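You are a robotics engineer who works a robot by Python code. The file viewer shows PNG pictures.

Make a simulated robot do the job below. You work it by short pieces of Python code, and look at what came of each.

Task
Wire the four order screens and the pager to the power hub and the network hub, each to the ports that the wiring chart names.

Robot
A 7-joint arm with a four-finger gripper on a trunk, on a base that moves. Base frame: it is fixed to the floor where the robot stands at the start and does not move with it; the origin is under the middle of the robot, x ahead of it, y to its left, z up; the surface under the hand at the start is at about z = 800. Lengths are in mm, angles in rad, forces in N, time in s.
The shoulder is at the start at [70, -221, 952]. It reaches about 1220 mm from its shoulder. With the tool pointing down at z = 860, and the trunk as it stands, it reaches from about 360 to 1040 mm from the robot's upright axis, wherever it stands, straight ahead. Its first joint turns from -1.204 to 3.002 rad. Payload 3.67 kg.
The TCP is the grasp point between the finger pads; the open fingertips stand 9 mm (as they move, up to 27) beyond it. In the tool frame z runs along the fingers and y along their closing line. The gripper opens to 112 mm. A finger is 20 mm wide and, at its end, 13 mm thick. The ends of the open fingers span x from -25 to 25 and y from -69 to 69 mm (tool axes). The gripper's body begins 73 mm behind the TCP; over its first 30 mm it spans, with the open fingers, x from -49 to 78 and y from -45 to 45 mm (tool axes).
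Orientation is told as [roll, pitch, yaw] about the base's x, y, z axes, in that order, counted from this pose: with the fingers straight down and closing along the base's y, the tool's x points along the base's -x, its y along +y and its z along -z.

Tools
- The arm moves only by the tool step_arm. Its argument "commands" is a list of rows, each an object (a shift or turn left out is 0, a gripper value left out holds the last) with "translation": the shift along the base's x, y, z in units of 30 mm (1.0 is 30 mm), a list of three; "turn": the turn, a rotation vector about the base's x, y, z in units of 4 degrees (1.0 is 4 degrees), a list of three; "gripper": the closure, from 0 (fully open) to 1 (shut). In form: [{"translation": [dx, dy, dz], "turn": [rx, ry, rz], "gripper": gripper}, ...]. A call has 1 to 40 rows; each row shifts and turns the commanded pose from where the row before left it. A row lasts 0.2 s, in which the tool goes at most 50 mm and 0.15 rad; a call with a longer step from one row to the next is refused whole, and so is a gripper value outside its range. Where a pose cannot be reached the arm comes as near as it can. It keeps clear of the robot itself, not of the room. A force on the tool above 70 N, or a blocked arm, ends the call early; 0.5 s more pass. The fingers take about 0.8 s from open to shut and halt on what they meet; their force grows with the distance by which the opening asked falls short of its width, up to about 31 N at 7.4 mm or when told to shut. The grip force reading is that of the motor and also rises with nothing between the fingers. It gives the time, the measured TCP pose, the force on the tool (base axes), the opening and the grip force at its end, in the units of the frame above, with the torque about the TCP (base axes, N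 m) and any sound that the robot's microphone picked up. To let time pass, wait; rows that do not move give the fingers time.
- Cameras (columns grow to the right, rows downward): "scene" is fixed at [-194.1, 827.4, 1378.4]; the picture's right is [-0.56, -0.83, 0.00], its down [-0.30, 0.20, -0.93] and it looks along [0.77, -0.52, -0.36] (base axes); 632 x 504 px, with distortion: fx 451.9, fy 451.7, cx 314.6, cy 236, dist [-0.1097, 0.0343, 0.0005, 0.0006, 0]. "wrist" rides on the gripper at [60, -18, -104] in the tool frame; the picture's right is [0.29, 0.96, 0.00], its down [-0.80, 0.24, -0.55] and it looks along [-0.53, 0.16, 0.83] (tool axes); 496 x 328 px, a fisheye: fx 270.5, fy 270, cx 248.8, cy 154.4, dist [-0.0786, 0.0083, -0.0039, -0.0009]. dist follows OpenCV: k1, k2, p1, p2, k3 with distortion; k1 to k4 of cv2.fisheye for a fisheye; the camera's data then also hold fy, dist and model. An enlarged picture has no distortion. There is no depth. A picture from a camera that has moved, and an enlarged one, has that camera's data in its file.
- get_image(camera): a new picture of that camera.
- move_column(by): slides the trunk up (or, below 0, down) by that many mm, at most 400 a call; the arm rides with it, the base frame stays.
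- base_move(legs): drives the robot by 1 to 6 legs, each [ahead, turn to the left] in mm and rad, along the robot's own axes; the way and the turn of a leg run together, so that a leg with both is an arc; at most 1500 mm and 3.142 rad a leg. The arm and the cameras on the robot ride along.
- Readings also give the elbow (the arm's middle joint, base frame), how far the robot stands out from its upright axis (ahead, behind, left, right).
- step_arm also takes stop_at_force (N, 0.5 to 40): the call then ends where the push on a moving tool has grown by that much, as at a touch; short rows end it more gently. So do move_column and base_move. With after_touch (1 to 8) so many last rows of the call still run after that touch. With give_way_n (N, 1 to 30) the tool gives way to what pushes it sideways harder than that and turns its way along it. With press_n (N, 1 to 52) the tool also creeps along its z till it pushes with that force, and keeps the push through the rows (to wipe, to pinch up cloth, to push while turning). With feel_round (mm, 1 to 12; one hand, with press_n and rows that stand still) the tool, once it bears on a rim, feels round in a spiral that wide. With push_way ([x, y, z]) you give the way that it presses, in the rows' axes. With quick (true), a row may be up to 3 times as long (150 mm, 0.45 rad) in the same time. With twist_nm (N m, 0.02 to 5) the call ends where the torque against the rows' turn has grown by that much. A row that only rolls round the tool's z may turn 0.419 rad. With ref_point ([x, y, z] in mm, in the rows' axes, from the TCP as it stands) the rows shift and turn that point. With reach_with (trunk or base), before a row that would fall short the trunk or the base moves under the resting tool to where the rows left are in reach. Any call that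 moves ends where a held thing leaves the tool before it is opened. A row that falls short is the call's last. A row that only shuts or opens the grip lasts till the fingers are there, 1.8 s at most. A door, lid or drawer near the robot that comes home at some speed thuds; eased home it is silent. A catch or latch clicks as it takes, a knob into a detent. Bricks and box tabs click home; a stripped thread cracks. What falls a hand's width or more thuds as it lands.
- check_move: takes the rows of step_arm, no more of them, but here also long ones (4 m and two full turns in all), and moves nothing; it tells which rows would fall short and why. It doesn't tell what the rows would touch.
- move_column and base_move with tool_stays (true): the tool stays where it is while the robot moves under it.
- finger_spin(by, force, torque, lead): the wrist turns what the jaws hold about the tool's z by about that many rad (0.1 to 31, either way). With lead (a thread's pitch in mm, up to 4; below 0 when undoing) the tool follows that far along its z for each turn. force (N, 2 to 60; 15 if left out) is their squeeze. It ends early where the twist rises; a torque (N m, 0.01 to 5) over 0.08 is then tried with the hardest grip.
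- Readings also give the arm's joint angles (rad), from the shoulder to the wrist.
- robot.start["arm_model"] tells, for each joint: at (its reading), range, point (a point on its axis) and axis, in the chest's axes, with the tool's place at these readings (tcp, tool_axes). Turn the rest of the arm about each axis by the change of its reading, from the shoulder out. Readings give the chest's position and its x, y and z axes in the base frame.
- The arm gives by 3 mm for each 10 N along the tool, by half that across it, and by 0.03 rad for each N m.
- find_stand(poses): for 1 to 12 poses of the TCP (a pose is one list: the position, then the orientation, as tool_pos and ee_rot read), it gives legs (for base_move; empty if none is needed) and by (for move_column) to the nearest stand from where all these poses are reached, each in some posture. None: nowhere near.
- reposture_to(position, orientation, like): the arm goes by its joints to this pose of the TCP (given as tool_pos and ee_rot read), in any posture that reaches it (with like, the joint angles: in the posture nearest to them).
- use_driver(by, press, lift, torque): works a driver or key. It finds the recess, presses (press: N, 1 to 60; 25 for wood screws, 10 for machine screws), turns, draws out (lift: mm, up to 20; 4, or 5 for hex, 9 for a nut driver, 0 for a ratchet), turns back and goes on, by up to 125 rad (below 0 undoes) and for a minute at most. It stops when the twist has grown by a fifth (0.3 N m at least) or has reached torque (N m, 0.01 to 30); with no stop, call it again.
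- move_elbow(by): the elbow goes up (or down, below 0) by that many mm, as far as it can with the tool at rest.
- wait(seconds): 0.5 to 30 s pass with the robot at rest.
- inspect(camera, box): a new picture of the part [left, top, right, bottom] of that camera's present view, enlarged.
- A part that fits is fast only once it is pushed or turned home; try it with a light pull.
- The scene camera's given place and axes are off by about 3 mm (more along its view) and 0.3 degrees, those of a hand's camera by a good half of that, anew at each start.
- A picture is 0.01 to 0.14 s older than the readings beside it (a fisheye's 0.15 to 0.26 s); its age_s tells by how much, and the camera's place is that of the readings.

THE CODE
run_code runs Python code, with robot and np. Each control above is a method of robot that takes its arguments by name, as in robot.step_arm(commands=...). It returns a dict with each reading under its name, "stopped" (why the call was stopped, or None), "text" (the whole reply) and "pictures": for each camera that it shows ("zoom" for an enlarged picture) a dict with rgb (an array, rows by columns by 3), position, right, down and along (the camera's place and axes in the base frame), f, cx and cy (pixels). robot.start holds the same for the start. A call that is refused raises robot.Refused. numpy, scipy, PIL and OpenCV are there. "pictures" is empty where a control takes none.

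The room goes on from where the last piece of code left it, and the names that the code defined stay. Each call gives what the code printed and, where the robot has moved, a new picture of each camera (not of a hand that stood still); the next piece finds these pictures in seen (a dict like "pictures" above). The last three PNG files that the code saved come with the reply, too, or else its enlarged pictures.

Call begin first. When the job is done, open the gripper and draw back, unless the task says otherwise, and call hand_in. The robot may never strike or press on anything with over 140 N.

Request:
begin()

```text
The code runs in /workdir/runs/start0.
time: 0.0
tool_pos: [633.6, -62.8, 1349.4]
ee_rot: [0.0, -0.002, 0.0]
wrist_force: [-0.6, 0.6, 0.5]
torque: [-0.01, 0.03, -0.02]
gripper_width: 112.0
finger_force: 0.1
joint angles: [2.957, 0.059, 0.429, 1.258, -0.133, -1.733, 0.391]
elbow: [200.0, -240.1, 1458.8]
trunk travel left (down, up): [-400.0, 440.0]
robot x, y, heading: [-2.6, 2.5, 0.0]
stands out: [687.0, 280.0, 300.0, 320.0]
chest position: [-0.5, -0.7, 951.4]
chest axes: [[1.0, 0.0, -0.0001], [0.0, 1.0, 0.0002], [0.0001, -0.0002, 1.0]]
at 0 s; pictures: scene, wrist
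```

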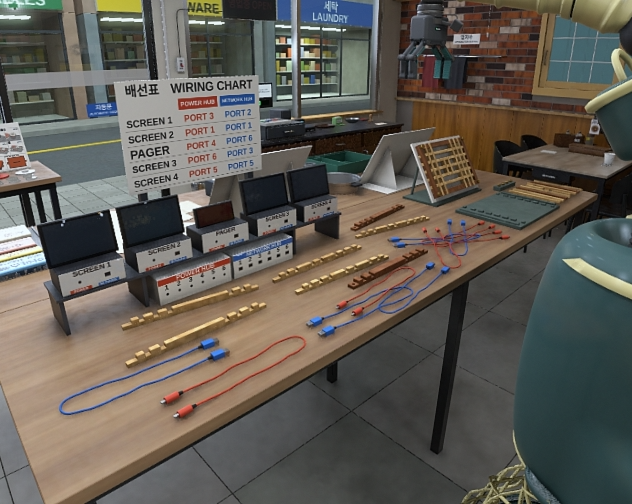

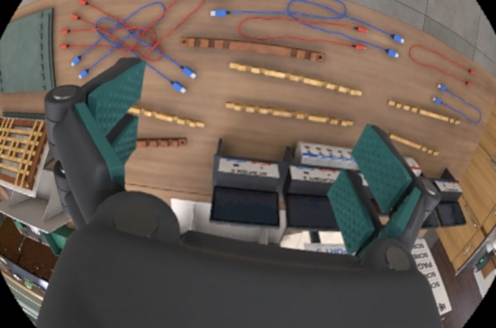

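```python
print(robot.start.keys())
print({k:v for k,v in robot.start.items() if k not in ('pictures',)})
from PIL import Image
def save(img,name,scale=1):
    im=Image.fromarray(np.asarray(img).astype(np.uint8))
    if scale!=1: im=im.resize((int(im.width*scale),int(im.height*scale)),Image.LANCZOS)
    im.save(name)
r=robot.inspect(camera='scene',box=[105,70,275,205]); print(r['text']); print({k:v for k,v in r['pictures']['zoom'].items() if k!='rgb'}, r['pictures']['zoom']['rgb'].shape)
save(r['pictures']['zoom']['rgb'],'a.png')
r=robot.inspect(camera='scene',box=[30,200,210,340]);save(r['pictures']['zoom']['rgb'],'b.png')
r=robot.inspect(camera='scene',box=[180,160,350,300]);save(r['pictures']['zoom']['rgb'],'c.png')
```

```text
dict_keys(['stopped', 'text', 'time', 'tool_pos', 'ee_rot', 'wrist_force', 'torque', 'gripper_width', 'finger_force', 'joint angles', 'elbow', 'trunk travel left (down, up)', 'robot x, y, heading', 'stands out', 'chest position', 'chest axes', 'pictures', 'arm_model'])
{'stopped': None, 'text': 'time: 0.0\ntool_pos: [633.6, -62.8, 1349.4]\nee_rot: [0.0, -0.002, 0.0]\nwrist_force: [-0.6, 0.6, 0.5]\ntorque: [-0.01, 0.03, -0.02]\ngripper_width: 112.0\nfinger_force: 0.1\njoint angles: [2.957, 0.059, 0.429, 1.258, -0.133, -1.733, 0.391]\nelbow: [200.0, -240.1, 1458.8]\ntrunk travel left (down, up): [-400.0, 440.0]\nrobot x, y, heading: [-2.6, 2.5, 0.0]\nstands out: [687.0, 280.0, 300.0, 320.0]\nchest position: [-0.5, -0.7, 951.4]\nchest axes: [[1.0, 0.0, -0.0001], [0.0, 1.0, 0.0002], [0.0001, -0.0002, 1.0]]', 'time': 0.0, 'tool_pos': [633.6, -62.8, 1349.4], 'ee_rot': [0.0, -0.002, 0.0], 'wrist_force': [-0.6, 0.6, 0.5], 'torque': [-0.01, 0.03, -0.02], 'gripper_width': 112.0, 'finger_force': 0.1, 'joint angles': [2.957, 0.059, 0.429, 1.258, -0.133, -1.733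, 0.391], 'elbow': [200.0, -240.1, 1458.8], 'trunk travel left (down, up)': [-400.0, 440.0], 'robot x, y, heading': [-2.6, 2.5, 0.0], 'stands out': [687.0, 280.0, 300.0, 320.0], 'chest position': [-0.5, -0.7, 951.4], 'chest axes': [[1.0, 0.0, -0.0001], [0.0, 1.0, 0.0002], [0.0001, -0.0002, 1.0]], 'arm_model': {'at': [2.95659, 0.05934, 0.42865, 1.25926, -0.13247, -1.73381, 0.39148], 'range': [[-1.15192, 2.96706], [-0.40143, 2.56563], [-2.56563, 2.56563], [0.03491, 2.51327], [-2.86234, 2.86234], [-2.00713, 2.00713], [-3.00197, 3.00197]], 'point': [[69.9, -135.9, 0.1], [69.9, -221.3, 0.1], [98.5, -230.5, 153.2], [198.1, -236.8, 505.2], [334.4, -185.6, 566.2], [632.0, -62.6, 620.0], [632.1, -62.6, 565.0]], 'axis': [[0.0, -1.0, 0.0002], [0.983, 0.0, -0.1838], [0.1834, -0.059, 0.9813], [-0.3987, 0.9079, 0.1292], [0.9115, 0.3768, 0.1647], [0.3819, -0.9242, 0.0011], [0.0026, -0.0001, -1.0]], 'slides': [False, False, False, False, False, False, False], 'tcp': [632.5, -62.6, 398.5], 'tool_axes': [[-1.0, -0.0004, -0.0026], [-0.0004, 1.0, -0.0001], [0.0026, -0.0001, -1.0]]}}
3.55 times; it has an f, cx and cy of its own
{'position': array([-194.1,  827.4, 1378.4]), 'right': array([-0.5568, -0.8306,  0.    ]), 'down': array([-0.3021,  0.2025, -0.9315]), 'along': array([ 0.7737, -0.5187, -0.3637]), 'f': 1602.5, 'cx': 772.7, 'cy': 613.1, 'age_s': 0.108} (504, 632, 3)
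at 0 s; pictures: a.png, b.png, c.png
```

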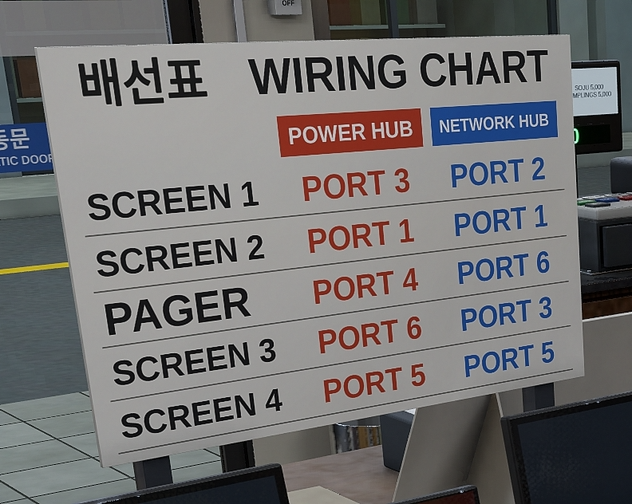

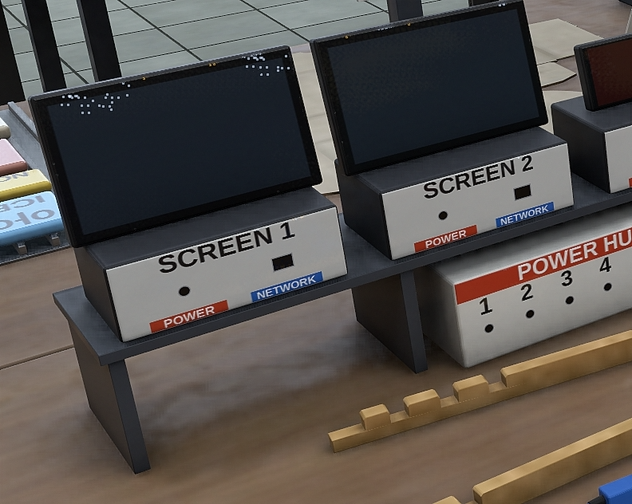

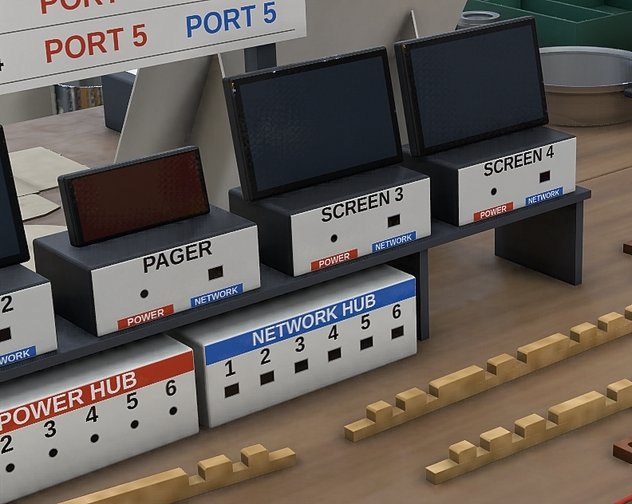

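```python
r=robot.inspect(camera='scene',box=[50,300,320,440]);save(r['pictures']['zoom']['rgb'],'a.png')
r=robot.inspect(camera='scene',box=[290,230,470,350]);save(r['pictures']['zoom']['rgb'],'b.png')
r=robot.inspect(camera='scene',box=[380,190,520,280]);save(r['pictures']['zoom']['rgb'],'c.png')
```

```text
at 0 s; pictures: a.png, b.png, c.png
```

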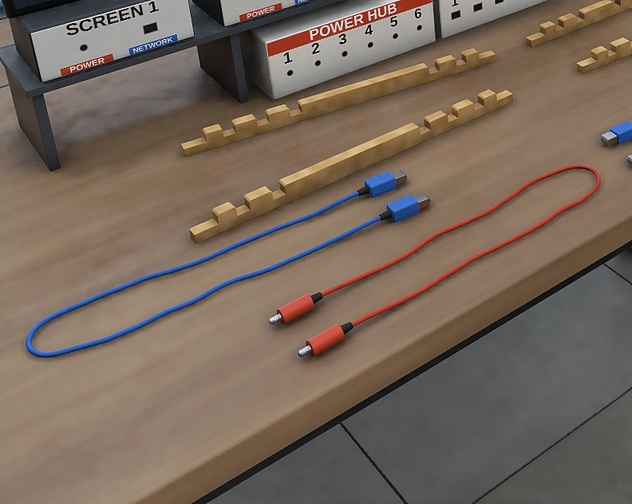

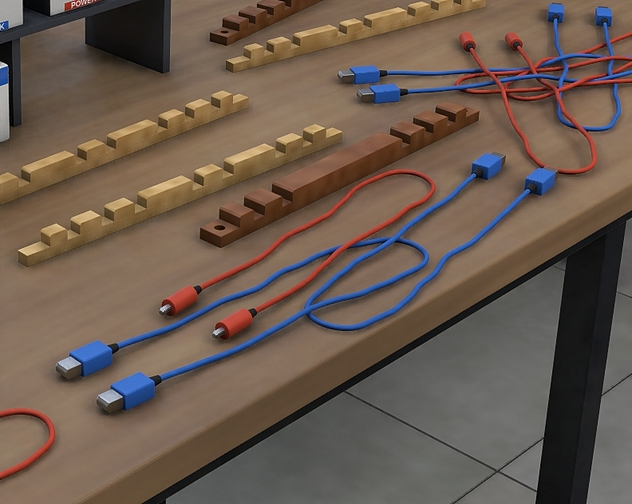

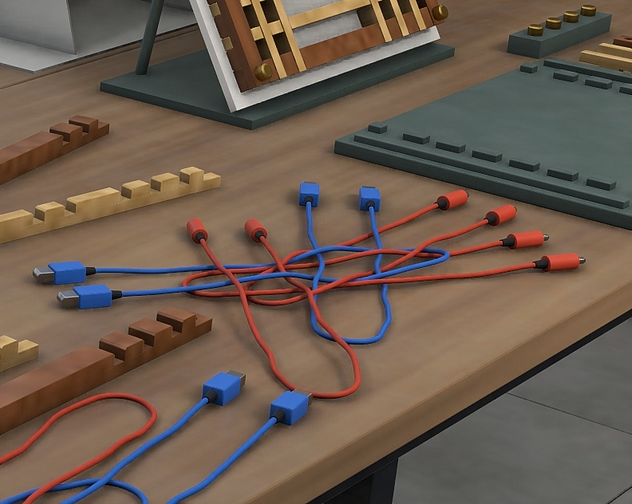

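```python
import cv2, time, json, pickle
from scipy.spatial.transform import Rotation as Rot
np.set_printoptions(precision=2,suppress=True,linewidth=150)
for c,p in robot.start['pictures'].items():
    print(c,{k:v for k,v in p.items() if k!='rgb'})
def camR(p): return np.array([p['right'],p['down'],p['along']],float)
def proj(p,X):
    X=np.atleast_2d(np.asarray(X,float))
    Y=(X-np.array(p['position']))@camR(p).T
    fx=p['f'];fy=p.get('fy',fx)
    x=Y[:,0]/Y[:,2];y=Y[:,1]/Y[:,2]
    m=p.get('model')
    if 'dist' in p and p['dist'] is not None and len(p['dist'])==4:
        k=p['dist'];r=np.hypot(Y[:,0],Y[:,1]);th=np.arctan2(r,Y[:,2])
        td=th*(1+k[0]*th**2+k[1]*th**4+k[2]*th**6+k[3]*th**8)
        x=td*Y[:,0]/np.maximum(r,1e-9);y=td*Y[:,1]/np.maximum(r,1e-9)
    elif 'dist' in p and p['dist'] is not None:
        k1,k2,p1,p2,k3=p['dist'];r2=x*x+y*y;d=1+k1*r2+k2*r2**2+k3*r2**3
        x,y=x*d+2*p1*x*y+p2*(r2+2*x*x), y*d+p1*(r2+2*y*y)+2*p2*x*y
    return np.stack([fx*x+p['cx'],fy*y+p['cy']],1)
def ray(p,uv):
    uv=np.atleast_2d(np.asarray(uv,float))
    fx=p['f'];fy=p.get('fy',fx)
    K=np.array([[fx,0,p['cx']],[0,fy,p['cy']],[0,0,1]])
    if 'dist' in p and p['dist'] is not None and len(p['dist'])==4:
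        n=cv2.fisheye.undistortPoints(uv[:,None,:],K,np.array(p['dist'],float))[:,0]
    elif 'dist' in p and p['dist'] is not None:
        n=cv2.undistortPoints(uv[:,None,:],K,np.array(p['dist'],float))[:,0]
    else: n=np.stack([(uv[:,0]-p['cx'])/fx,(uv[:,1]-p['cy'])/fy],1)
    d=np.c_[n,np.ones(len(n))]@camR(p)
    return d/np.linalg.norm(d,axis=1)[:,None]
def hit(p,uv,z=800,ax=2):
    d=ray(p,uv);o=np.array(p['position'],float)
    t=(z-o[ax])/d[:,ax]
    return o+d*t[:,None]
def ortho(p,x0,x1,y0,y1,z=800,s=1.0,grid=100):
    # picture: up=+x, right=-y
    H=int((x1-x0)*s);W=int((y1-y0)*s)
    xs=x1-(np.arange(H)+.5)/s; ys=y1-(np.arange(W)+.5)/s
    X,Y=np.meshgrid(xs,ys,indexing='ij')
    uv=proj(p,np.c_[X.ravel(),Y.ravel(),np.full(X.size,z)]).astype(np.float32)
    im=cv2.remap(np.ascontiguousarray(p['rgb']),uv[:,0].reshape(H,W),uv[:,1].reshape(H,W),cv2.INTER_CUBIC)
    if grid:
        for x in np.arange(np.ceil(x0/grid)*grid,x1,grid):
            v=int((x1-x)*s);cv2.line(im,(0,v),(12,v),(255,255,0),1);cv2.putText(im,str(int(x)),(14,v+4),0,0.4,(255,255,0),1)
            for y in np.arange(np.ceil(y0/grid)*grid,y1,grid):
                cv2.drawMarker(im,(int((y1-y)*s),v),(255,255,0),cv2.MARKER_CROSS,5,1)
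        for y in np.arange(np.ceil(y0/grid)*grid,y1,grid):
            u=int((y1-y)*s);cv2.line(im,(u,0),(u,12),(255,255,0),1);cv2.putText(im,str(int(y)),(u-12,24),0,0.4,(255,255,0),1)
    return im
S0=robot.start['pictures']['scene'];W0=robot.start['pictures']['wrist']
save(ortho(S0,200,1100,-800,900,803,0.8),'a.png')
save(ortho(W0,200,1100,-800,900,803,0.8),'b.png')
```

```text
scene {'position': array([-194.1,  827.4, 1378.4]), 'right': array([-0.56, -0.83,  0.  ]), 'down': array([-0.3 ,  0.2 , -0.93]), 'along': array([ 0.77, -0.52, -0.36]), 'f': 451.9, 'cx': 314.6, 'cy': 236.0, 'fy': 451.7, 'dist': array([-0.11,  0.03,  0.  ,  0.  ,  0.  ]), 'model': 'radial', 'age_s': 0.108}
wrist {'position': array([ 571.1,  -80.4, 1455.2]), 'right': array([-0.29,  0.96, -0.  ]), 'down': array([0.8 , 0.24, 0.56]), 'along': array([ 0.53,  0.16, -0.83]), 'f': 270.5, 'cx': 248.8, 'cy': 154.4, 'fy': 270.0, 'dist': array([-0.08,  0.01, -0.  , -0.  ]), 'model': 'fisheye', 'age_s': 0.211}
at 0 s; pictures: a.png, b.png
```

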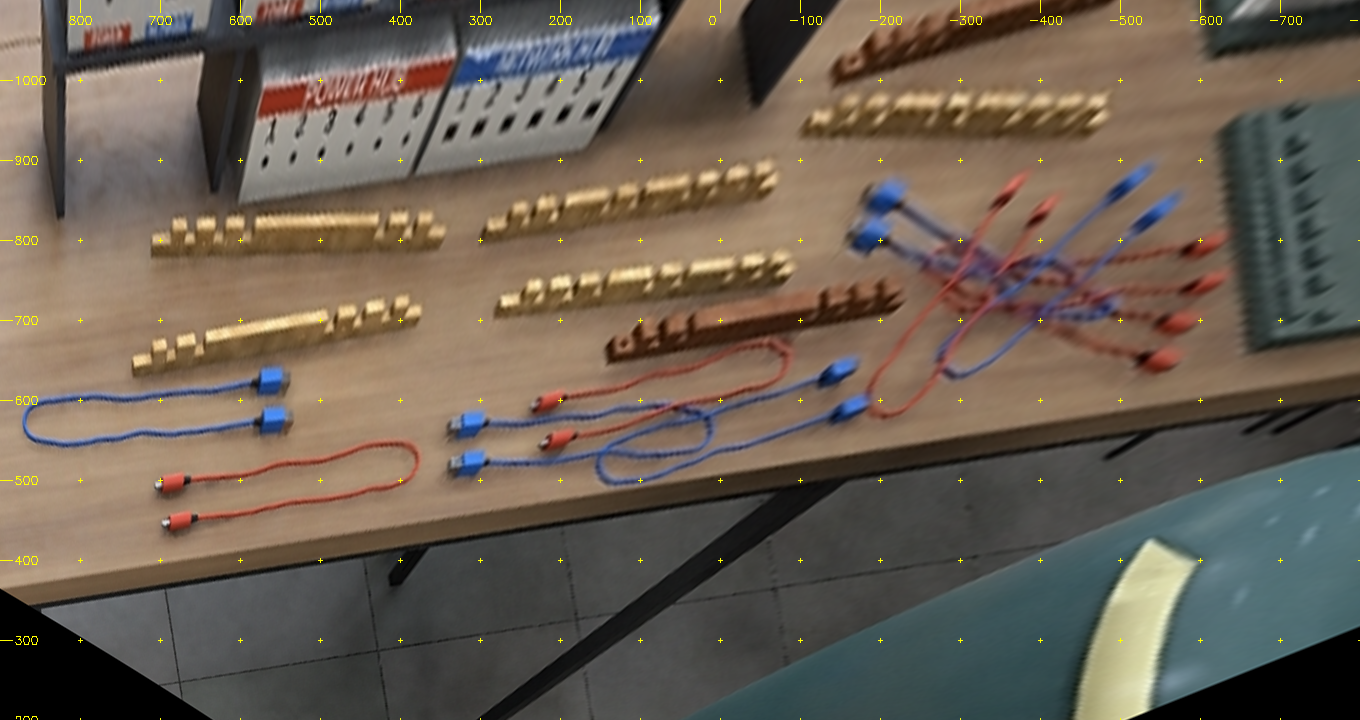

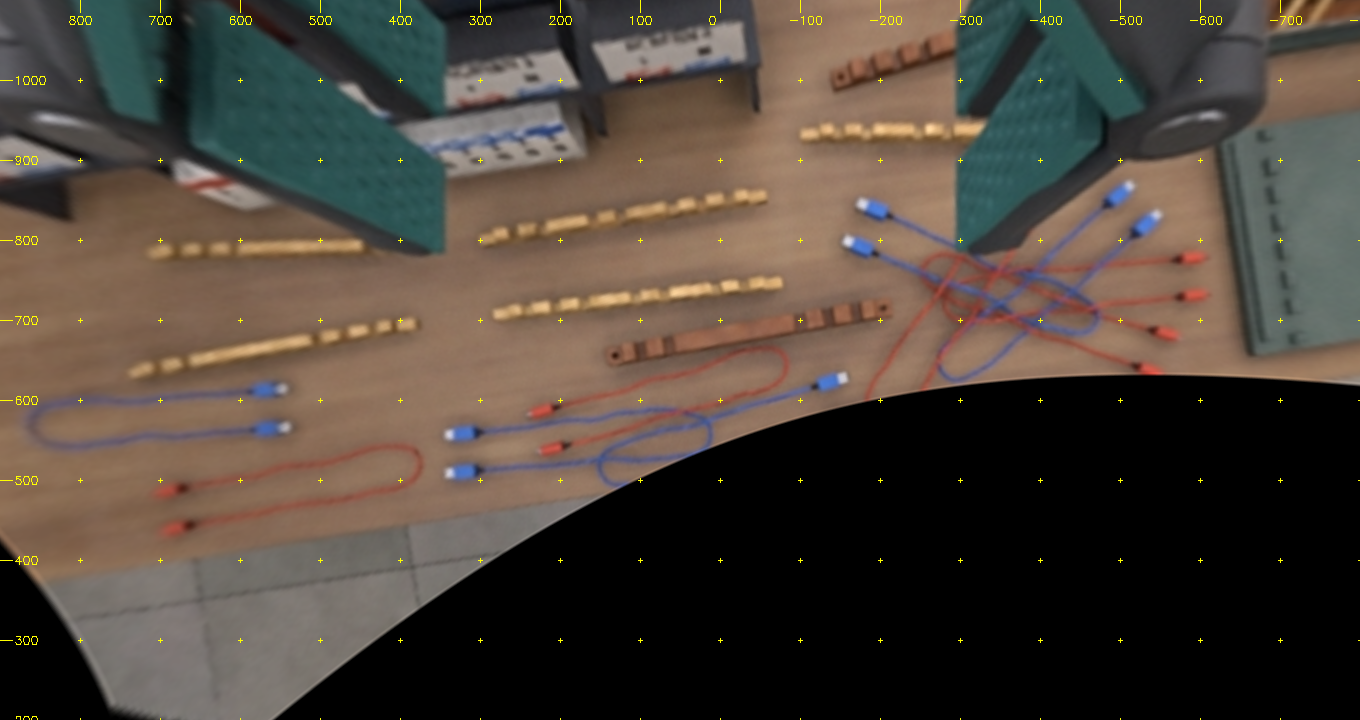

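```python
r=robot.inspect(camera='scene',box=[380,0,480,90]);save(r['pictures']['zoom']['rgb'],'a.png')
r=robot.inspect(camera='scene',box=[185,325,245,370]);save(r['pictures']['zoom']['rgb'],'b.png')
r=robot.inspect(camera='scene',box=[150,380,210,425]);save(r['pictures']['zoom']['rgb'],'c.png')
print(r['text'])
print([m for m in dir(robot) if not m.startswith('_')])
```

```text
9.90 times; it has an f, cx and cy of its own
['Refused', 'start']
at 0 s; pictures: a.png, b.png, c.png
```

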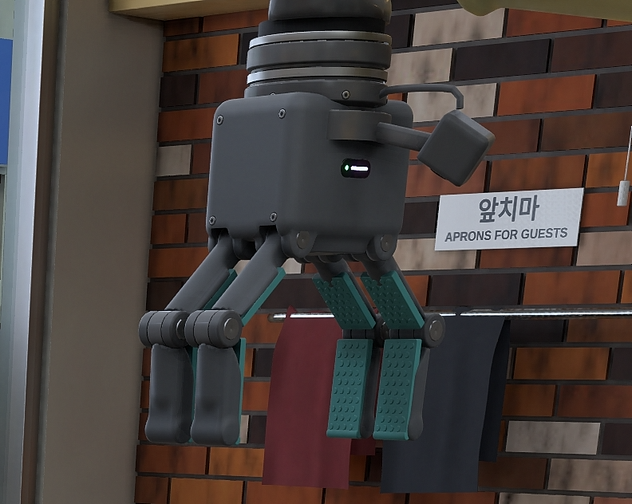

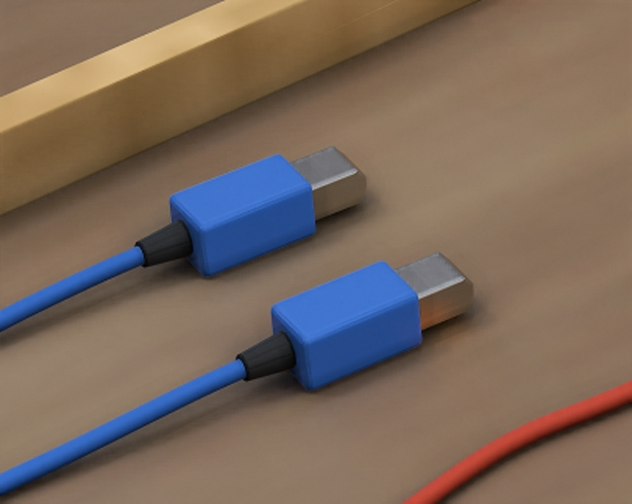

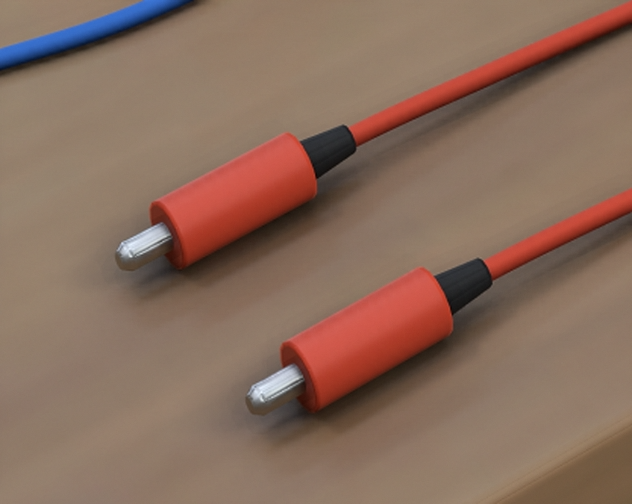

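```python
R0=np.diag([-1.,1,-1])
def rpy2R(e): return Rot.from_euler('xyz',e).as_matrix()@R0
def R2rpy(R): return Rot.from_matrix(R@R0.T).as_euler('xyz')
ST={'r':robot.start}
def upd(r):
    if 'tool_pos' in r: ST['r']=r
    return r
def pose():
    r=ST['r']; return np.array(r['tool_pos'],float), rpy2R(r['ee_rot'])
# check the convention with the wrist camera
p,R=pose(); print(p+R@np.array([60,-18,-104.]), W0['position'])
print(R.T@(W0['position']-p)); 
with np.printoptions(precision=5): print(camR(W0)@R, W0['dist'], S0['dist'], camR(S0))
Z={}
for n,b in dict(ph=[150,250,240,320],nh=[225,225,305,285],s1=[35,250,135,340]).items():
    r=robot.inspect(camera='scene',box=b);Z[n]=r['pictures']['zoom'];save(Z[n]['rgb'],n+'.png',1.5)
```

```text
[ 573.39  -80.8  1453.28] [ 571.1  -80.4 1455.2]
[  62.29  -17.6  -105.92]
[[ 0.2896   0.9572  -0.00048]
 [-0.79651  0.2407  -0.55471]
 [-0.53084  0.161    0.83206]] [-0.0786  0.0083 -0.0039 -0.0009] [-0.1097  0.0343  0.0005  0.0006  0.    ] [[-0.5568 -0.8306  0.    ]
 [-0.3021  0.2025 -0.9315]
 [ 0.7737 -0.5187 -0.3637]]
at 0 s; pictures: ph.png, nh.png, s1.png
```

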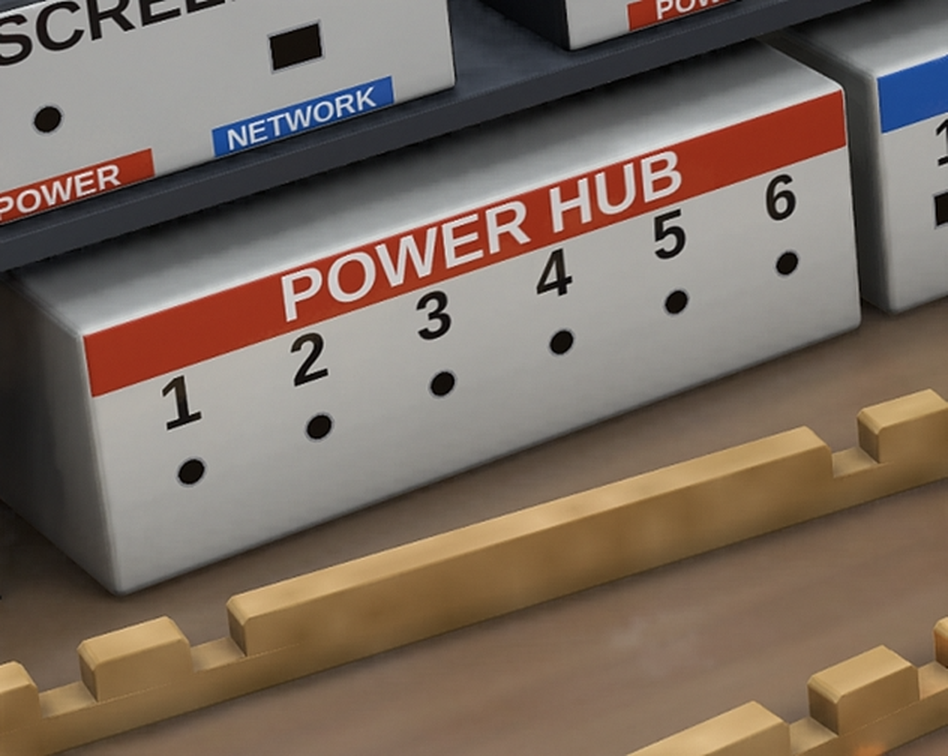

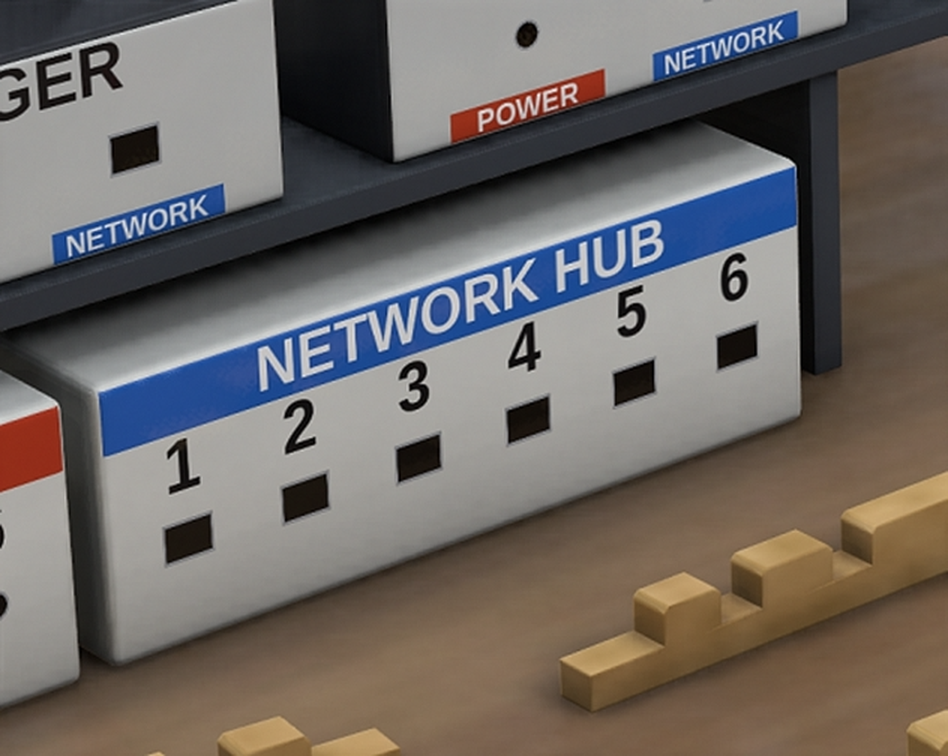

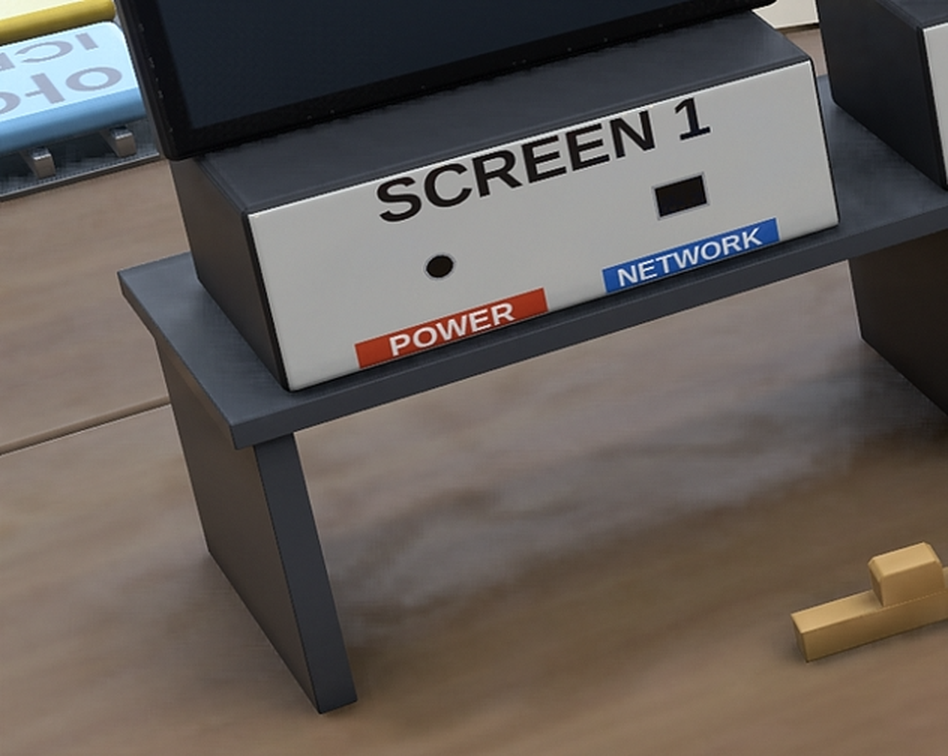

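```python
def show(r=None):
    r=r or ST['r']
    print('t',r['time'],'p',r['tool_pos'],'rpy',r['ee_rot'],'F',r['wrist_force'],'T',r['torque'],'w',r['gripper_width'],'ff',r['finger_force'],'stop',r['stopped'])
r=upd(robot.base_move(legs=[[0,1.47],[300,0],[0,-1.315]]));print(r['text'])
```

```text
time: 9.1
tool_pos: [661.0, 312.1, 1349.2]
ee_rot: [0.003, -0.003, 0.116]
wrist_force: [-0.2, 0.1, 0.5]
torque: [0.01, 0.02, -0.03]
gripper_width: 112.0
finger_force: 0.0
joint angles: [2.957, 0.059, 0.428, 1.26, -0.131, -1.733, 0.391]
elbow: [249.0, 87.0, 1457.3]
trunk travel left (down, up): [-400.0, 440.0]
robot x, y, heading: [24.3, 302.7, 0.115]
stands out: [687.0, 280.0, 300.0, 320.0]
chest position: [24.9, 300.5, 951.9]
chest axes: [[0.9932, 0.1163, -0.0002], [-0.1163, 0.9932, 0.0001], [0.0002, 0.0, 1.0]]
at 9 s; pictures: scene, wrist
```

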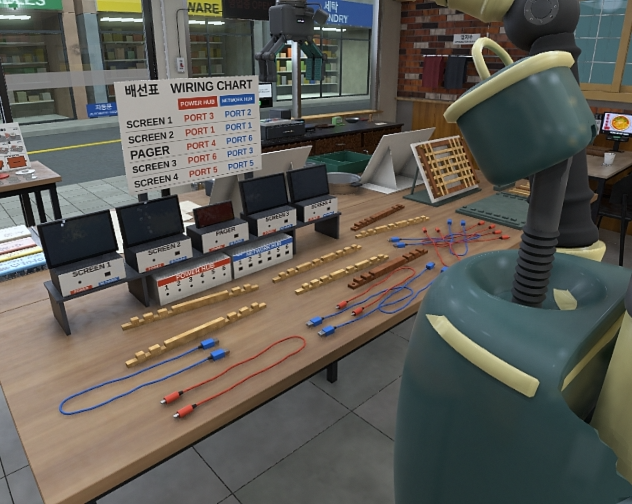

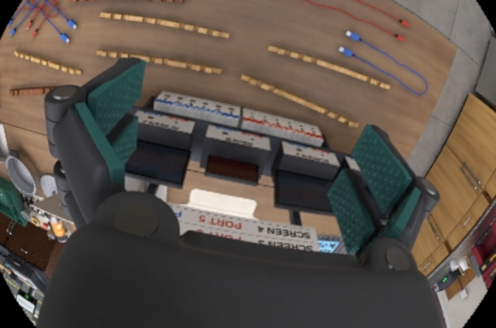

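```python
LOG=[]
def Rz(a): return Rot.from_euler('z',a).as_matrix()
def Ry(a): return Rot.from_euler('y',a).as_matrix()
def Rx(a): return Rot.from_euler('x',a).as_matrix()
def RT(yaw,tilt=0,roll=0):
    # tilt>0: fingers point forward-down ; roll about the forward axis
    return Rz(yaw)@Rx(roll)@Ry(-tilt)@R0
def rows_to(p0,Ra,p1,Rb,step=30,rstep=0.1,ease=True,nmin=1):
    d=np.array(p1,float)-p0; w=Rot.from_matrix(Rb@Ra.T).as_rotvec()
    n=max(nmin,int(np.ceil(max(np.linalg.norm(d)/step,np.linalg.norm(w)/rstep))))
    if ease and n>=2:
        wt=np.array([.25,.6]+[1]*(n-1)+[.6,.25])
    else: wt=np.ones(n)
    wt=wt/wt.sum()
    return [dict(translation=[float(x) for x in d*k/30],turn=[float(x) for x in w*k/np.radians(4)]) for k in wt]
def run(rows,**kw):
    r=None
    for i in range(0,len(rows),40):
        r=upd(robot.step_arm(commands=rows[i:i+40],**kw))
        if r['stopped']: print('STOPPED:',r['stopped']); break
    return r
def move(p1,R1=None,step=30,rstep=0.1,fix=0,**kw):
    p0,Ra=pose(); R1=Ra if R1 is None else R1
    r=run(rows_to(p0,Ra,p1,R1,step,rstep),**kw)
    for i in range(fix):
        if r['stopped']: break
        p0,Ra=pose()
        if np.linalg.norm(p0-p1)<0.3 and Rot.from_matrix(R1@Ra.T).magnitude()<0.004: break
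        r=run(rows_to(p0,Ra,p1,R1,step,rstep),**kw)
    p0,Ra=pose();e=np.linalg.norm(p0-p1)
    if e>4 and not r['stopped']: print('short by',p0-p1, r['text'][:300])
    return r
def check(p1,R1):
    p0,Ra=pose()
    return robot.check_move(commands=rows_to(p0,Ra,p1,R1,100,0.3,False))['text']
def img(cam='wrist'):
    r=robot.get_image(camera=cam); return r['pictures'][cam]
WK={k:W0[k] for k in ('f','fy','cx','cy','dist','model')}
def zoom(cam,X=None,mag=4,uv=None,base=None):
    if base is None: base=S0 if cam=='scene' else img('wrist')
    H,W=base['rgb'].shape[:2]
    if uv is None: uv=proj(base,X)[0]
    w=W/mag/2;h=H/mag/2
    u=min(max(uv[0],w),W-w);v=min(max(uv[1],h),H-h)
    r=robot.inspect(camera=cam,box=[int(round(u-w)),int(round(v-h)),int(round(u+w)),int(round(v+h))])
    z=dict(r['pictures']['zoom']); z['tp'],z['tR']=pose(); z['cam']=cam
    return z
print(check([680,380,1020],RT(0.155,0.5)))
r=move([680,380,1020],RT(0.155,0.5),fix=1);print(r['text'])
w=img();p,R=pose();print(R.T@(w['position']-p));print(robot.get_image(camera='wrist').keys())
```

```text
every row is in reach
time: 13.2
tool_pos: [679.1, 379.3, 1021.3]
ee_rot: [-0.003, -0.497, 0.16]
wrist_force: [0.1, -0.9, 0.2]
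torque: [0.0, 0.03, 0.04]
gripper_width: 112.0
finger_force: 0.0
joint angles: [2.78, 0.278, 0.737, 2.025, -1.038, -0.819, 1.197]
elbow: [337.4, -3.5, 1415.5]
joints allow a turn about the tool's z of: [2.094, -4.363]
trunk travel left (down, up): [-400.0, 440.0]
robot x, y, heading: [24.3, 302.7, 0.115]
stands out: [688.0, 280.0, 300.0, 428.0]
chest position: [24.7, 300.2, 951.6]
chest axes: [[0.9931, 0.1174, 0.0001], [-0.1174, 0.9931, 0.0004], [-0.0001, -0.0004, 1.0]]
[  60.3   -16.27 -105.35]
dict_keys(['stopped', 'text', 'taken', 'pictures'])
at 13 s; pictures: scene, wrist
```

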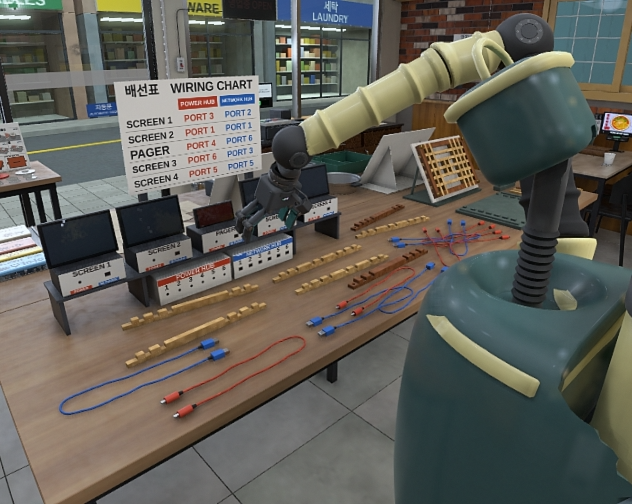

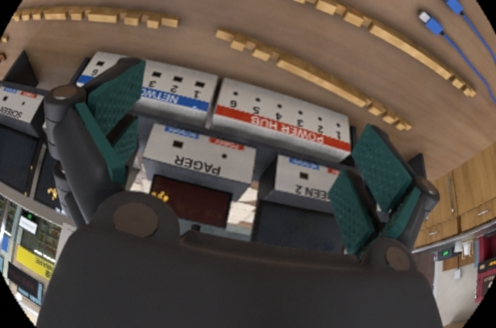

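```python
def grip(g,n=1,**kw):
    return run([dict(gripper=float(g))]*n,**kw)
def gw(w): return float(np.clip(1-w/112,0,1))
r=move([620,500,1000],RT(0.155,0),fix=1)
for g in (0.5,0.7,0.82):
    r=grip(g,2);show()
w=img();save(w['rgb'],'a.png',2)
p,R=pose();print(R.T@(w['position']-p))
z=zoom('scene',p+[0,0,55],4.5);Z['g20']=z
im=z['rgb'].copy()
for P in [(0,0,0),(-25,0,0),(25,0,0),(0,0,20),(-49,45,-73),(-49,-45,-73),(-25,23,20),(25,23,20)]:
    u=proj(z,p+R@np.array(P,float))[0];cv2.drawMarker(im,(int(u[0]),int(u[1])),(255,255,0),cv2.MARKER_CROSS,7,1)
save(im,'b.png',1.5)
```

```text
t 16.9 p [618.9, 499.3, 998.4] rpy [-0.01, -0.001, 0.154] F [0.4, 0.6, -0.2] T [0.02, 0.02, -0.03] w 56.1 ff 0.0 stop None
t 17.7 p [618.6, 499.3, 999.8] rpy [-0.01, -0.001, 0.154] F [0.3, 0.5, 0.1] T [-0.02, 0.01, -0.01] w 33.8 ff 0.0 stop None
t 18.5 p [618.8, 499.1, 999.5] rpy [-0.01, -0.001, 0.154] F [0.5, 0.2, 0.5] T [0.0, 0.0, -0.01] w 19.6 ff 0.1 stop None
[  62.09  -17.7  -103.99]
at 19 s; pictures: scene, wrist, a.png, b.png
```

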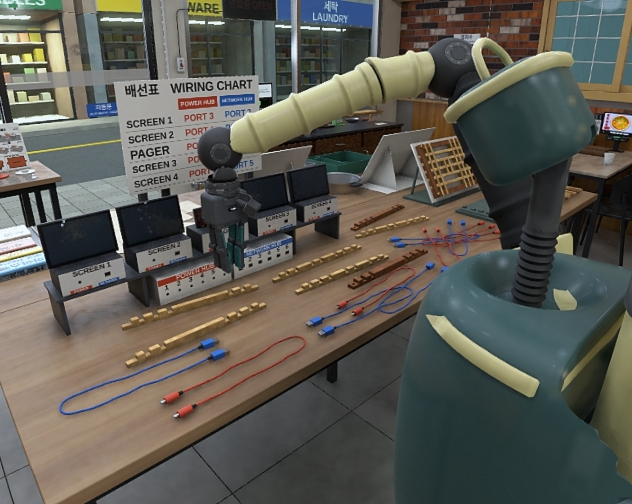

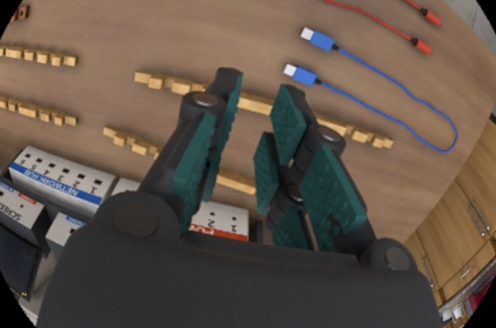

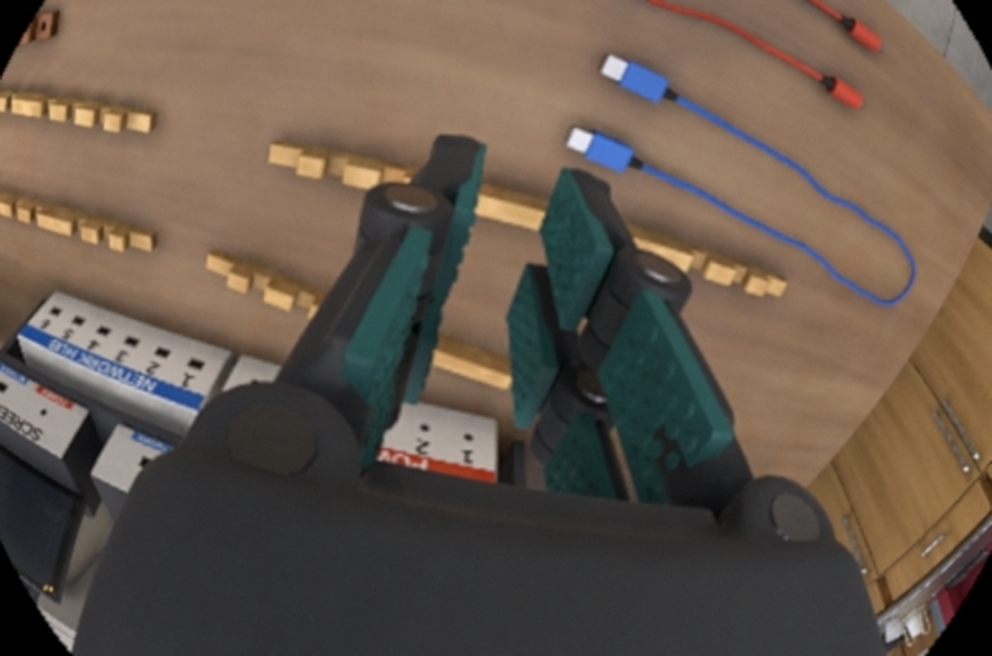

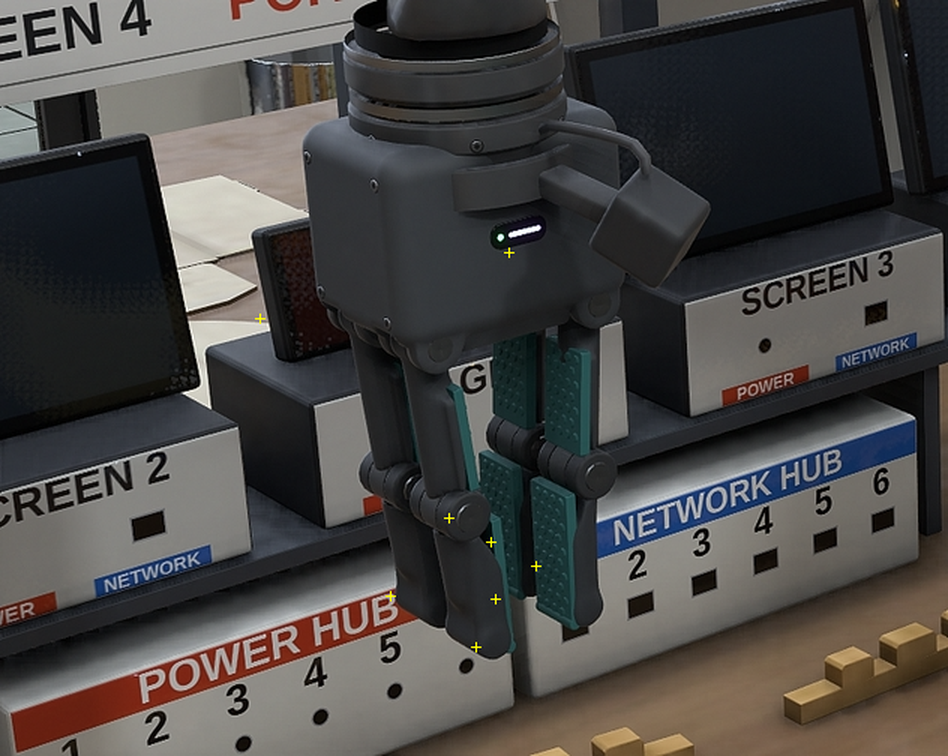

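```python
def planeview(z,O,U,V,ur,vr,s=8,grid=10):
    # rectify picture z onto plane O+u*U+v*V ; u to the right, v downward
    W=int((ur[1]-ur[0])*s);H=int((vr[1]-vr[0])*s)
    uu,vv=np.meshgrid(ur[0]+(np.arange(W))/s,vr[0]+(np.arange(H))/s)
    X=np.array(O)+uu.reshape(-1,1)*np.array(U)+vv.reshape(-1,1)*np.array(V)
    uv=proj(z,X).astype(np.float32)
    im=cv2.remap(np.ascontiguousarray(z['rgb']),uv[:,0].reshape(H,W),uv[:,1].reshape(H,W),cv2.INTER_CUBIC)
    if grid:
        for u in np.arange(np.ceil(ur[0]/grid)*grid,ur[1],grid):
            a=int(round((u-ur[0])*s));cv2.putText(im,str(int(u)),(a-10,12),0,0.38,(255,255,0),1)
            for v in np.arange(np.ceil(vr[0]/grid)*grid,vr[1],grid):
                cv2.drawMarker(im,(a,int(round((v-vr[0])*s))),(255,255,0),cv2.MARKER_CROSS,5,1)
        for v in np.arange(np.ceil(vr[0]/grid)*grid,vr[1],grid):
            cv2.putText(im,str(int(v)),(0,int(round((v-vr[0])*s))+4),0,0.38,(255,255,0),1)
    return im
P=np.array([520,620,1300.]);az=np.arctan2(P[1]-827.4,P[0]+194.1)
r=move(P,RT(az,0),fix=1);show()
p,R=pose();z=zoom('scene',p+[0,0,30],5)
A=planeview(z,p+25*R[:,0],-R[:,1],R[:,2],(-55,55),(-90,40),6)
w=img();print(R.T@(w['position']-p))
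r=move(P,RT(az+np.pi/2,0),fix=1);show()
p,R=pose();z=zoom('scene',p+[0,0,30],5)
B=planeview(z,p+20*R[:,1],R[:,0],R[:,2],(-55,55),(-90,40),6)
w=img();print(R.T@(w['position']-p))
save(np.hstack([A,B]),'a.png')
```

```text
t 22.7 p [520.5, 618.3, 1299.0] rpy [0.003, -0.008, -0.282] F [-0.7, 1.2, 1.4] T [-0.01, -0.01, 0.01] w 20.1 ff 0.1 stop None
[  60.15  -16.31 -104.63]
t 27.4 p [518.7, 621.1, 1299.5] rpy [-0.001, 0.005, 1.287] F [-0.7, -0.1, 0.6] T [0.05, 0.02, 0.01] w 20.1 ff 0.2 stop None
[  59.44  -17.39 -103.99]
at 27 s; pictures: scene, wrist, a.png
```

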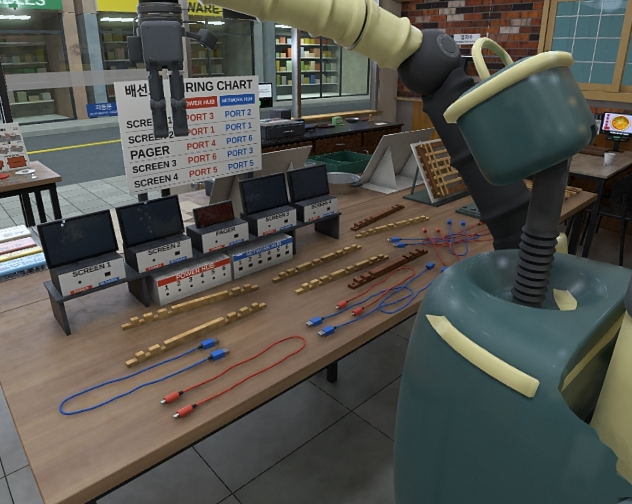

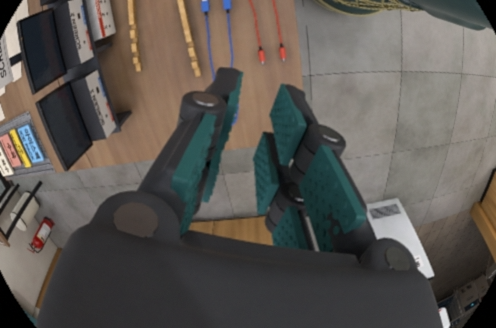

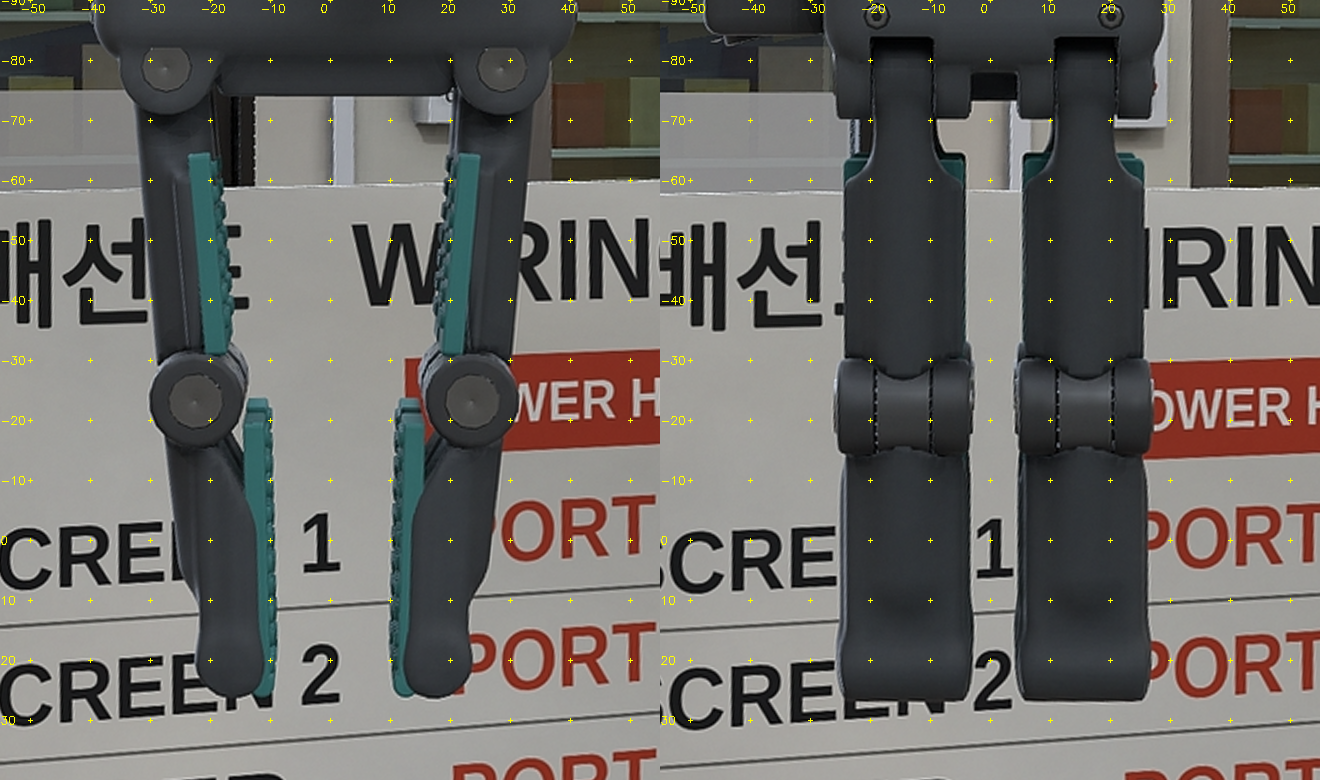

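```python
p,R=pose();z=zoom('scene',p+[0,0,90],3.5)
B=planeview(z,p,R[:,0],R[:,2],(-90,100),(-190,40),3,20)
save(B,'a.png')
r=move([700,500,1010],RT(0.155,0.3),fix=0);r=grip(0,2);show()
w=img();z=zoom('wrist',[860,490,835],2.2,base=w);save(z['rgb'],'b.png',2);print({k:v for k,v in z.items() if k!='rgb'})
```

```text
t 32.3 p [703.0, 498.3, 1009.2] rpy [0.008, -0.304, 0.155] F [0.8, -0.1, 0.3] T [0.0, 0.01, -0.01] w 111.4 ff 0.1 stop None
{'position': array([ 617. ,  466.6, 1090.7]), 'right': array([-0.42,  0.9 , -0.08]), 'down': array([0.55, 0.32, 0.77]), 'along': array([ 0.72,  0.28, -0.64]), 'f': 472.9, 'cx': 366.6, 'cy': 347.7, 'age_s': 0.199, 'tp': array([ 703. ,  498.3, 1009.2]), 'tR': array([[-0.94, -0.16,  0.29],
       [-0.15,  0.99,  0.05],
       [-0.3 ,  0.01, -0.95]]), 'cam': 'wrist'}
at 32 s; pictures: scene, wrist, a.png, b.png
```

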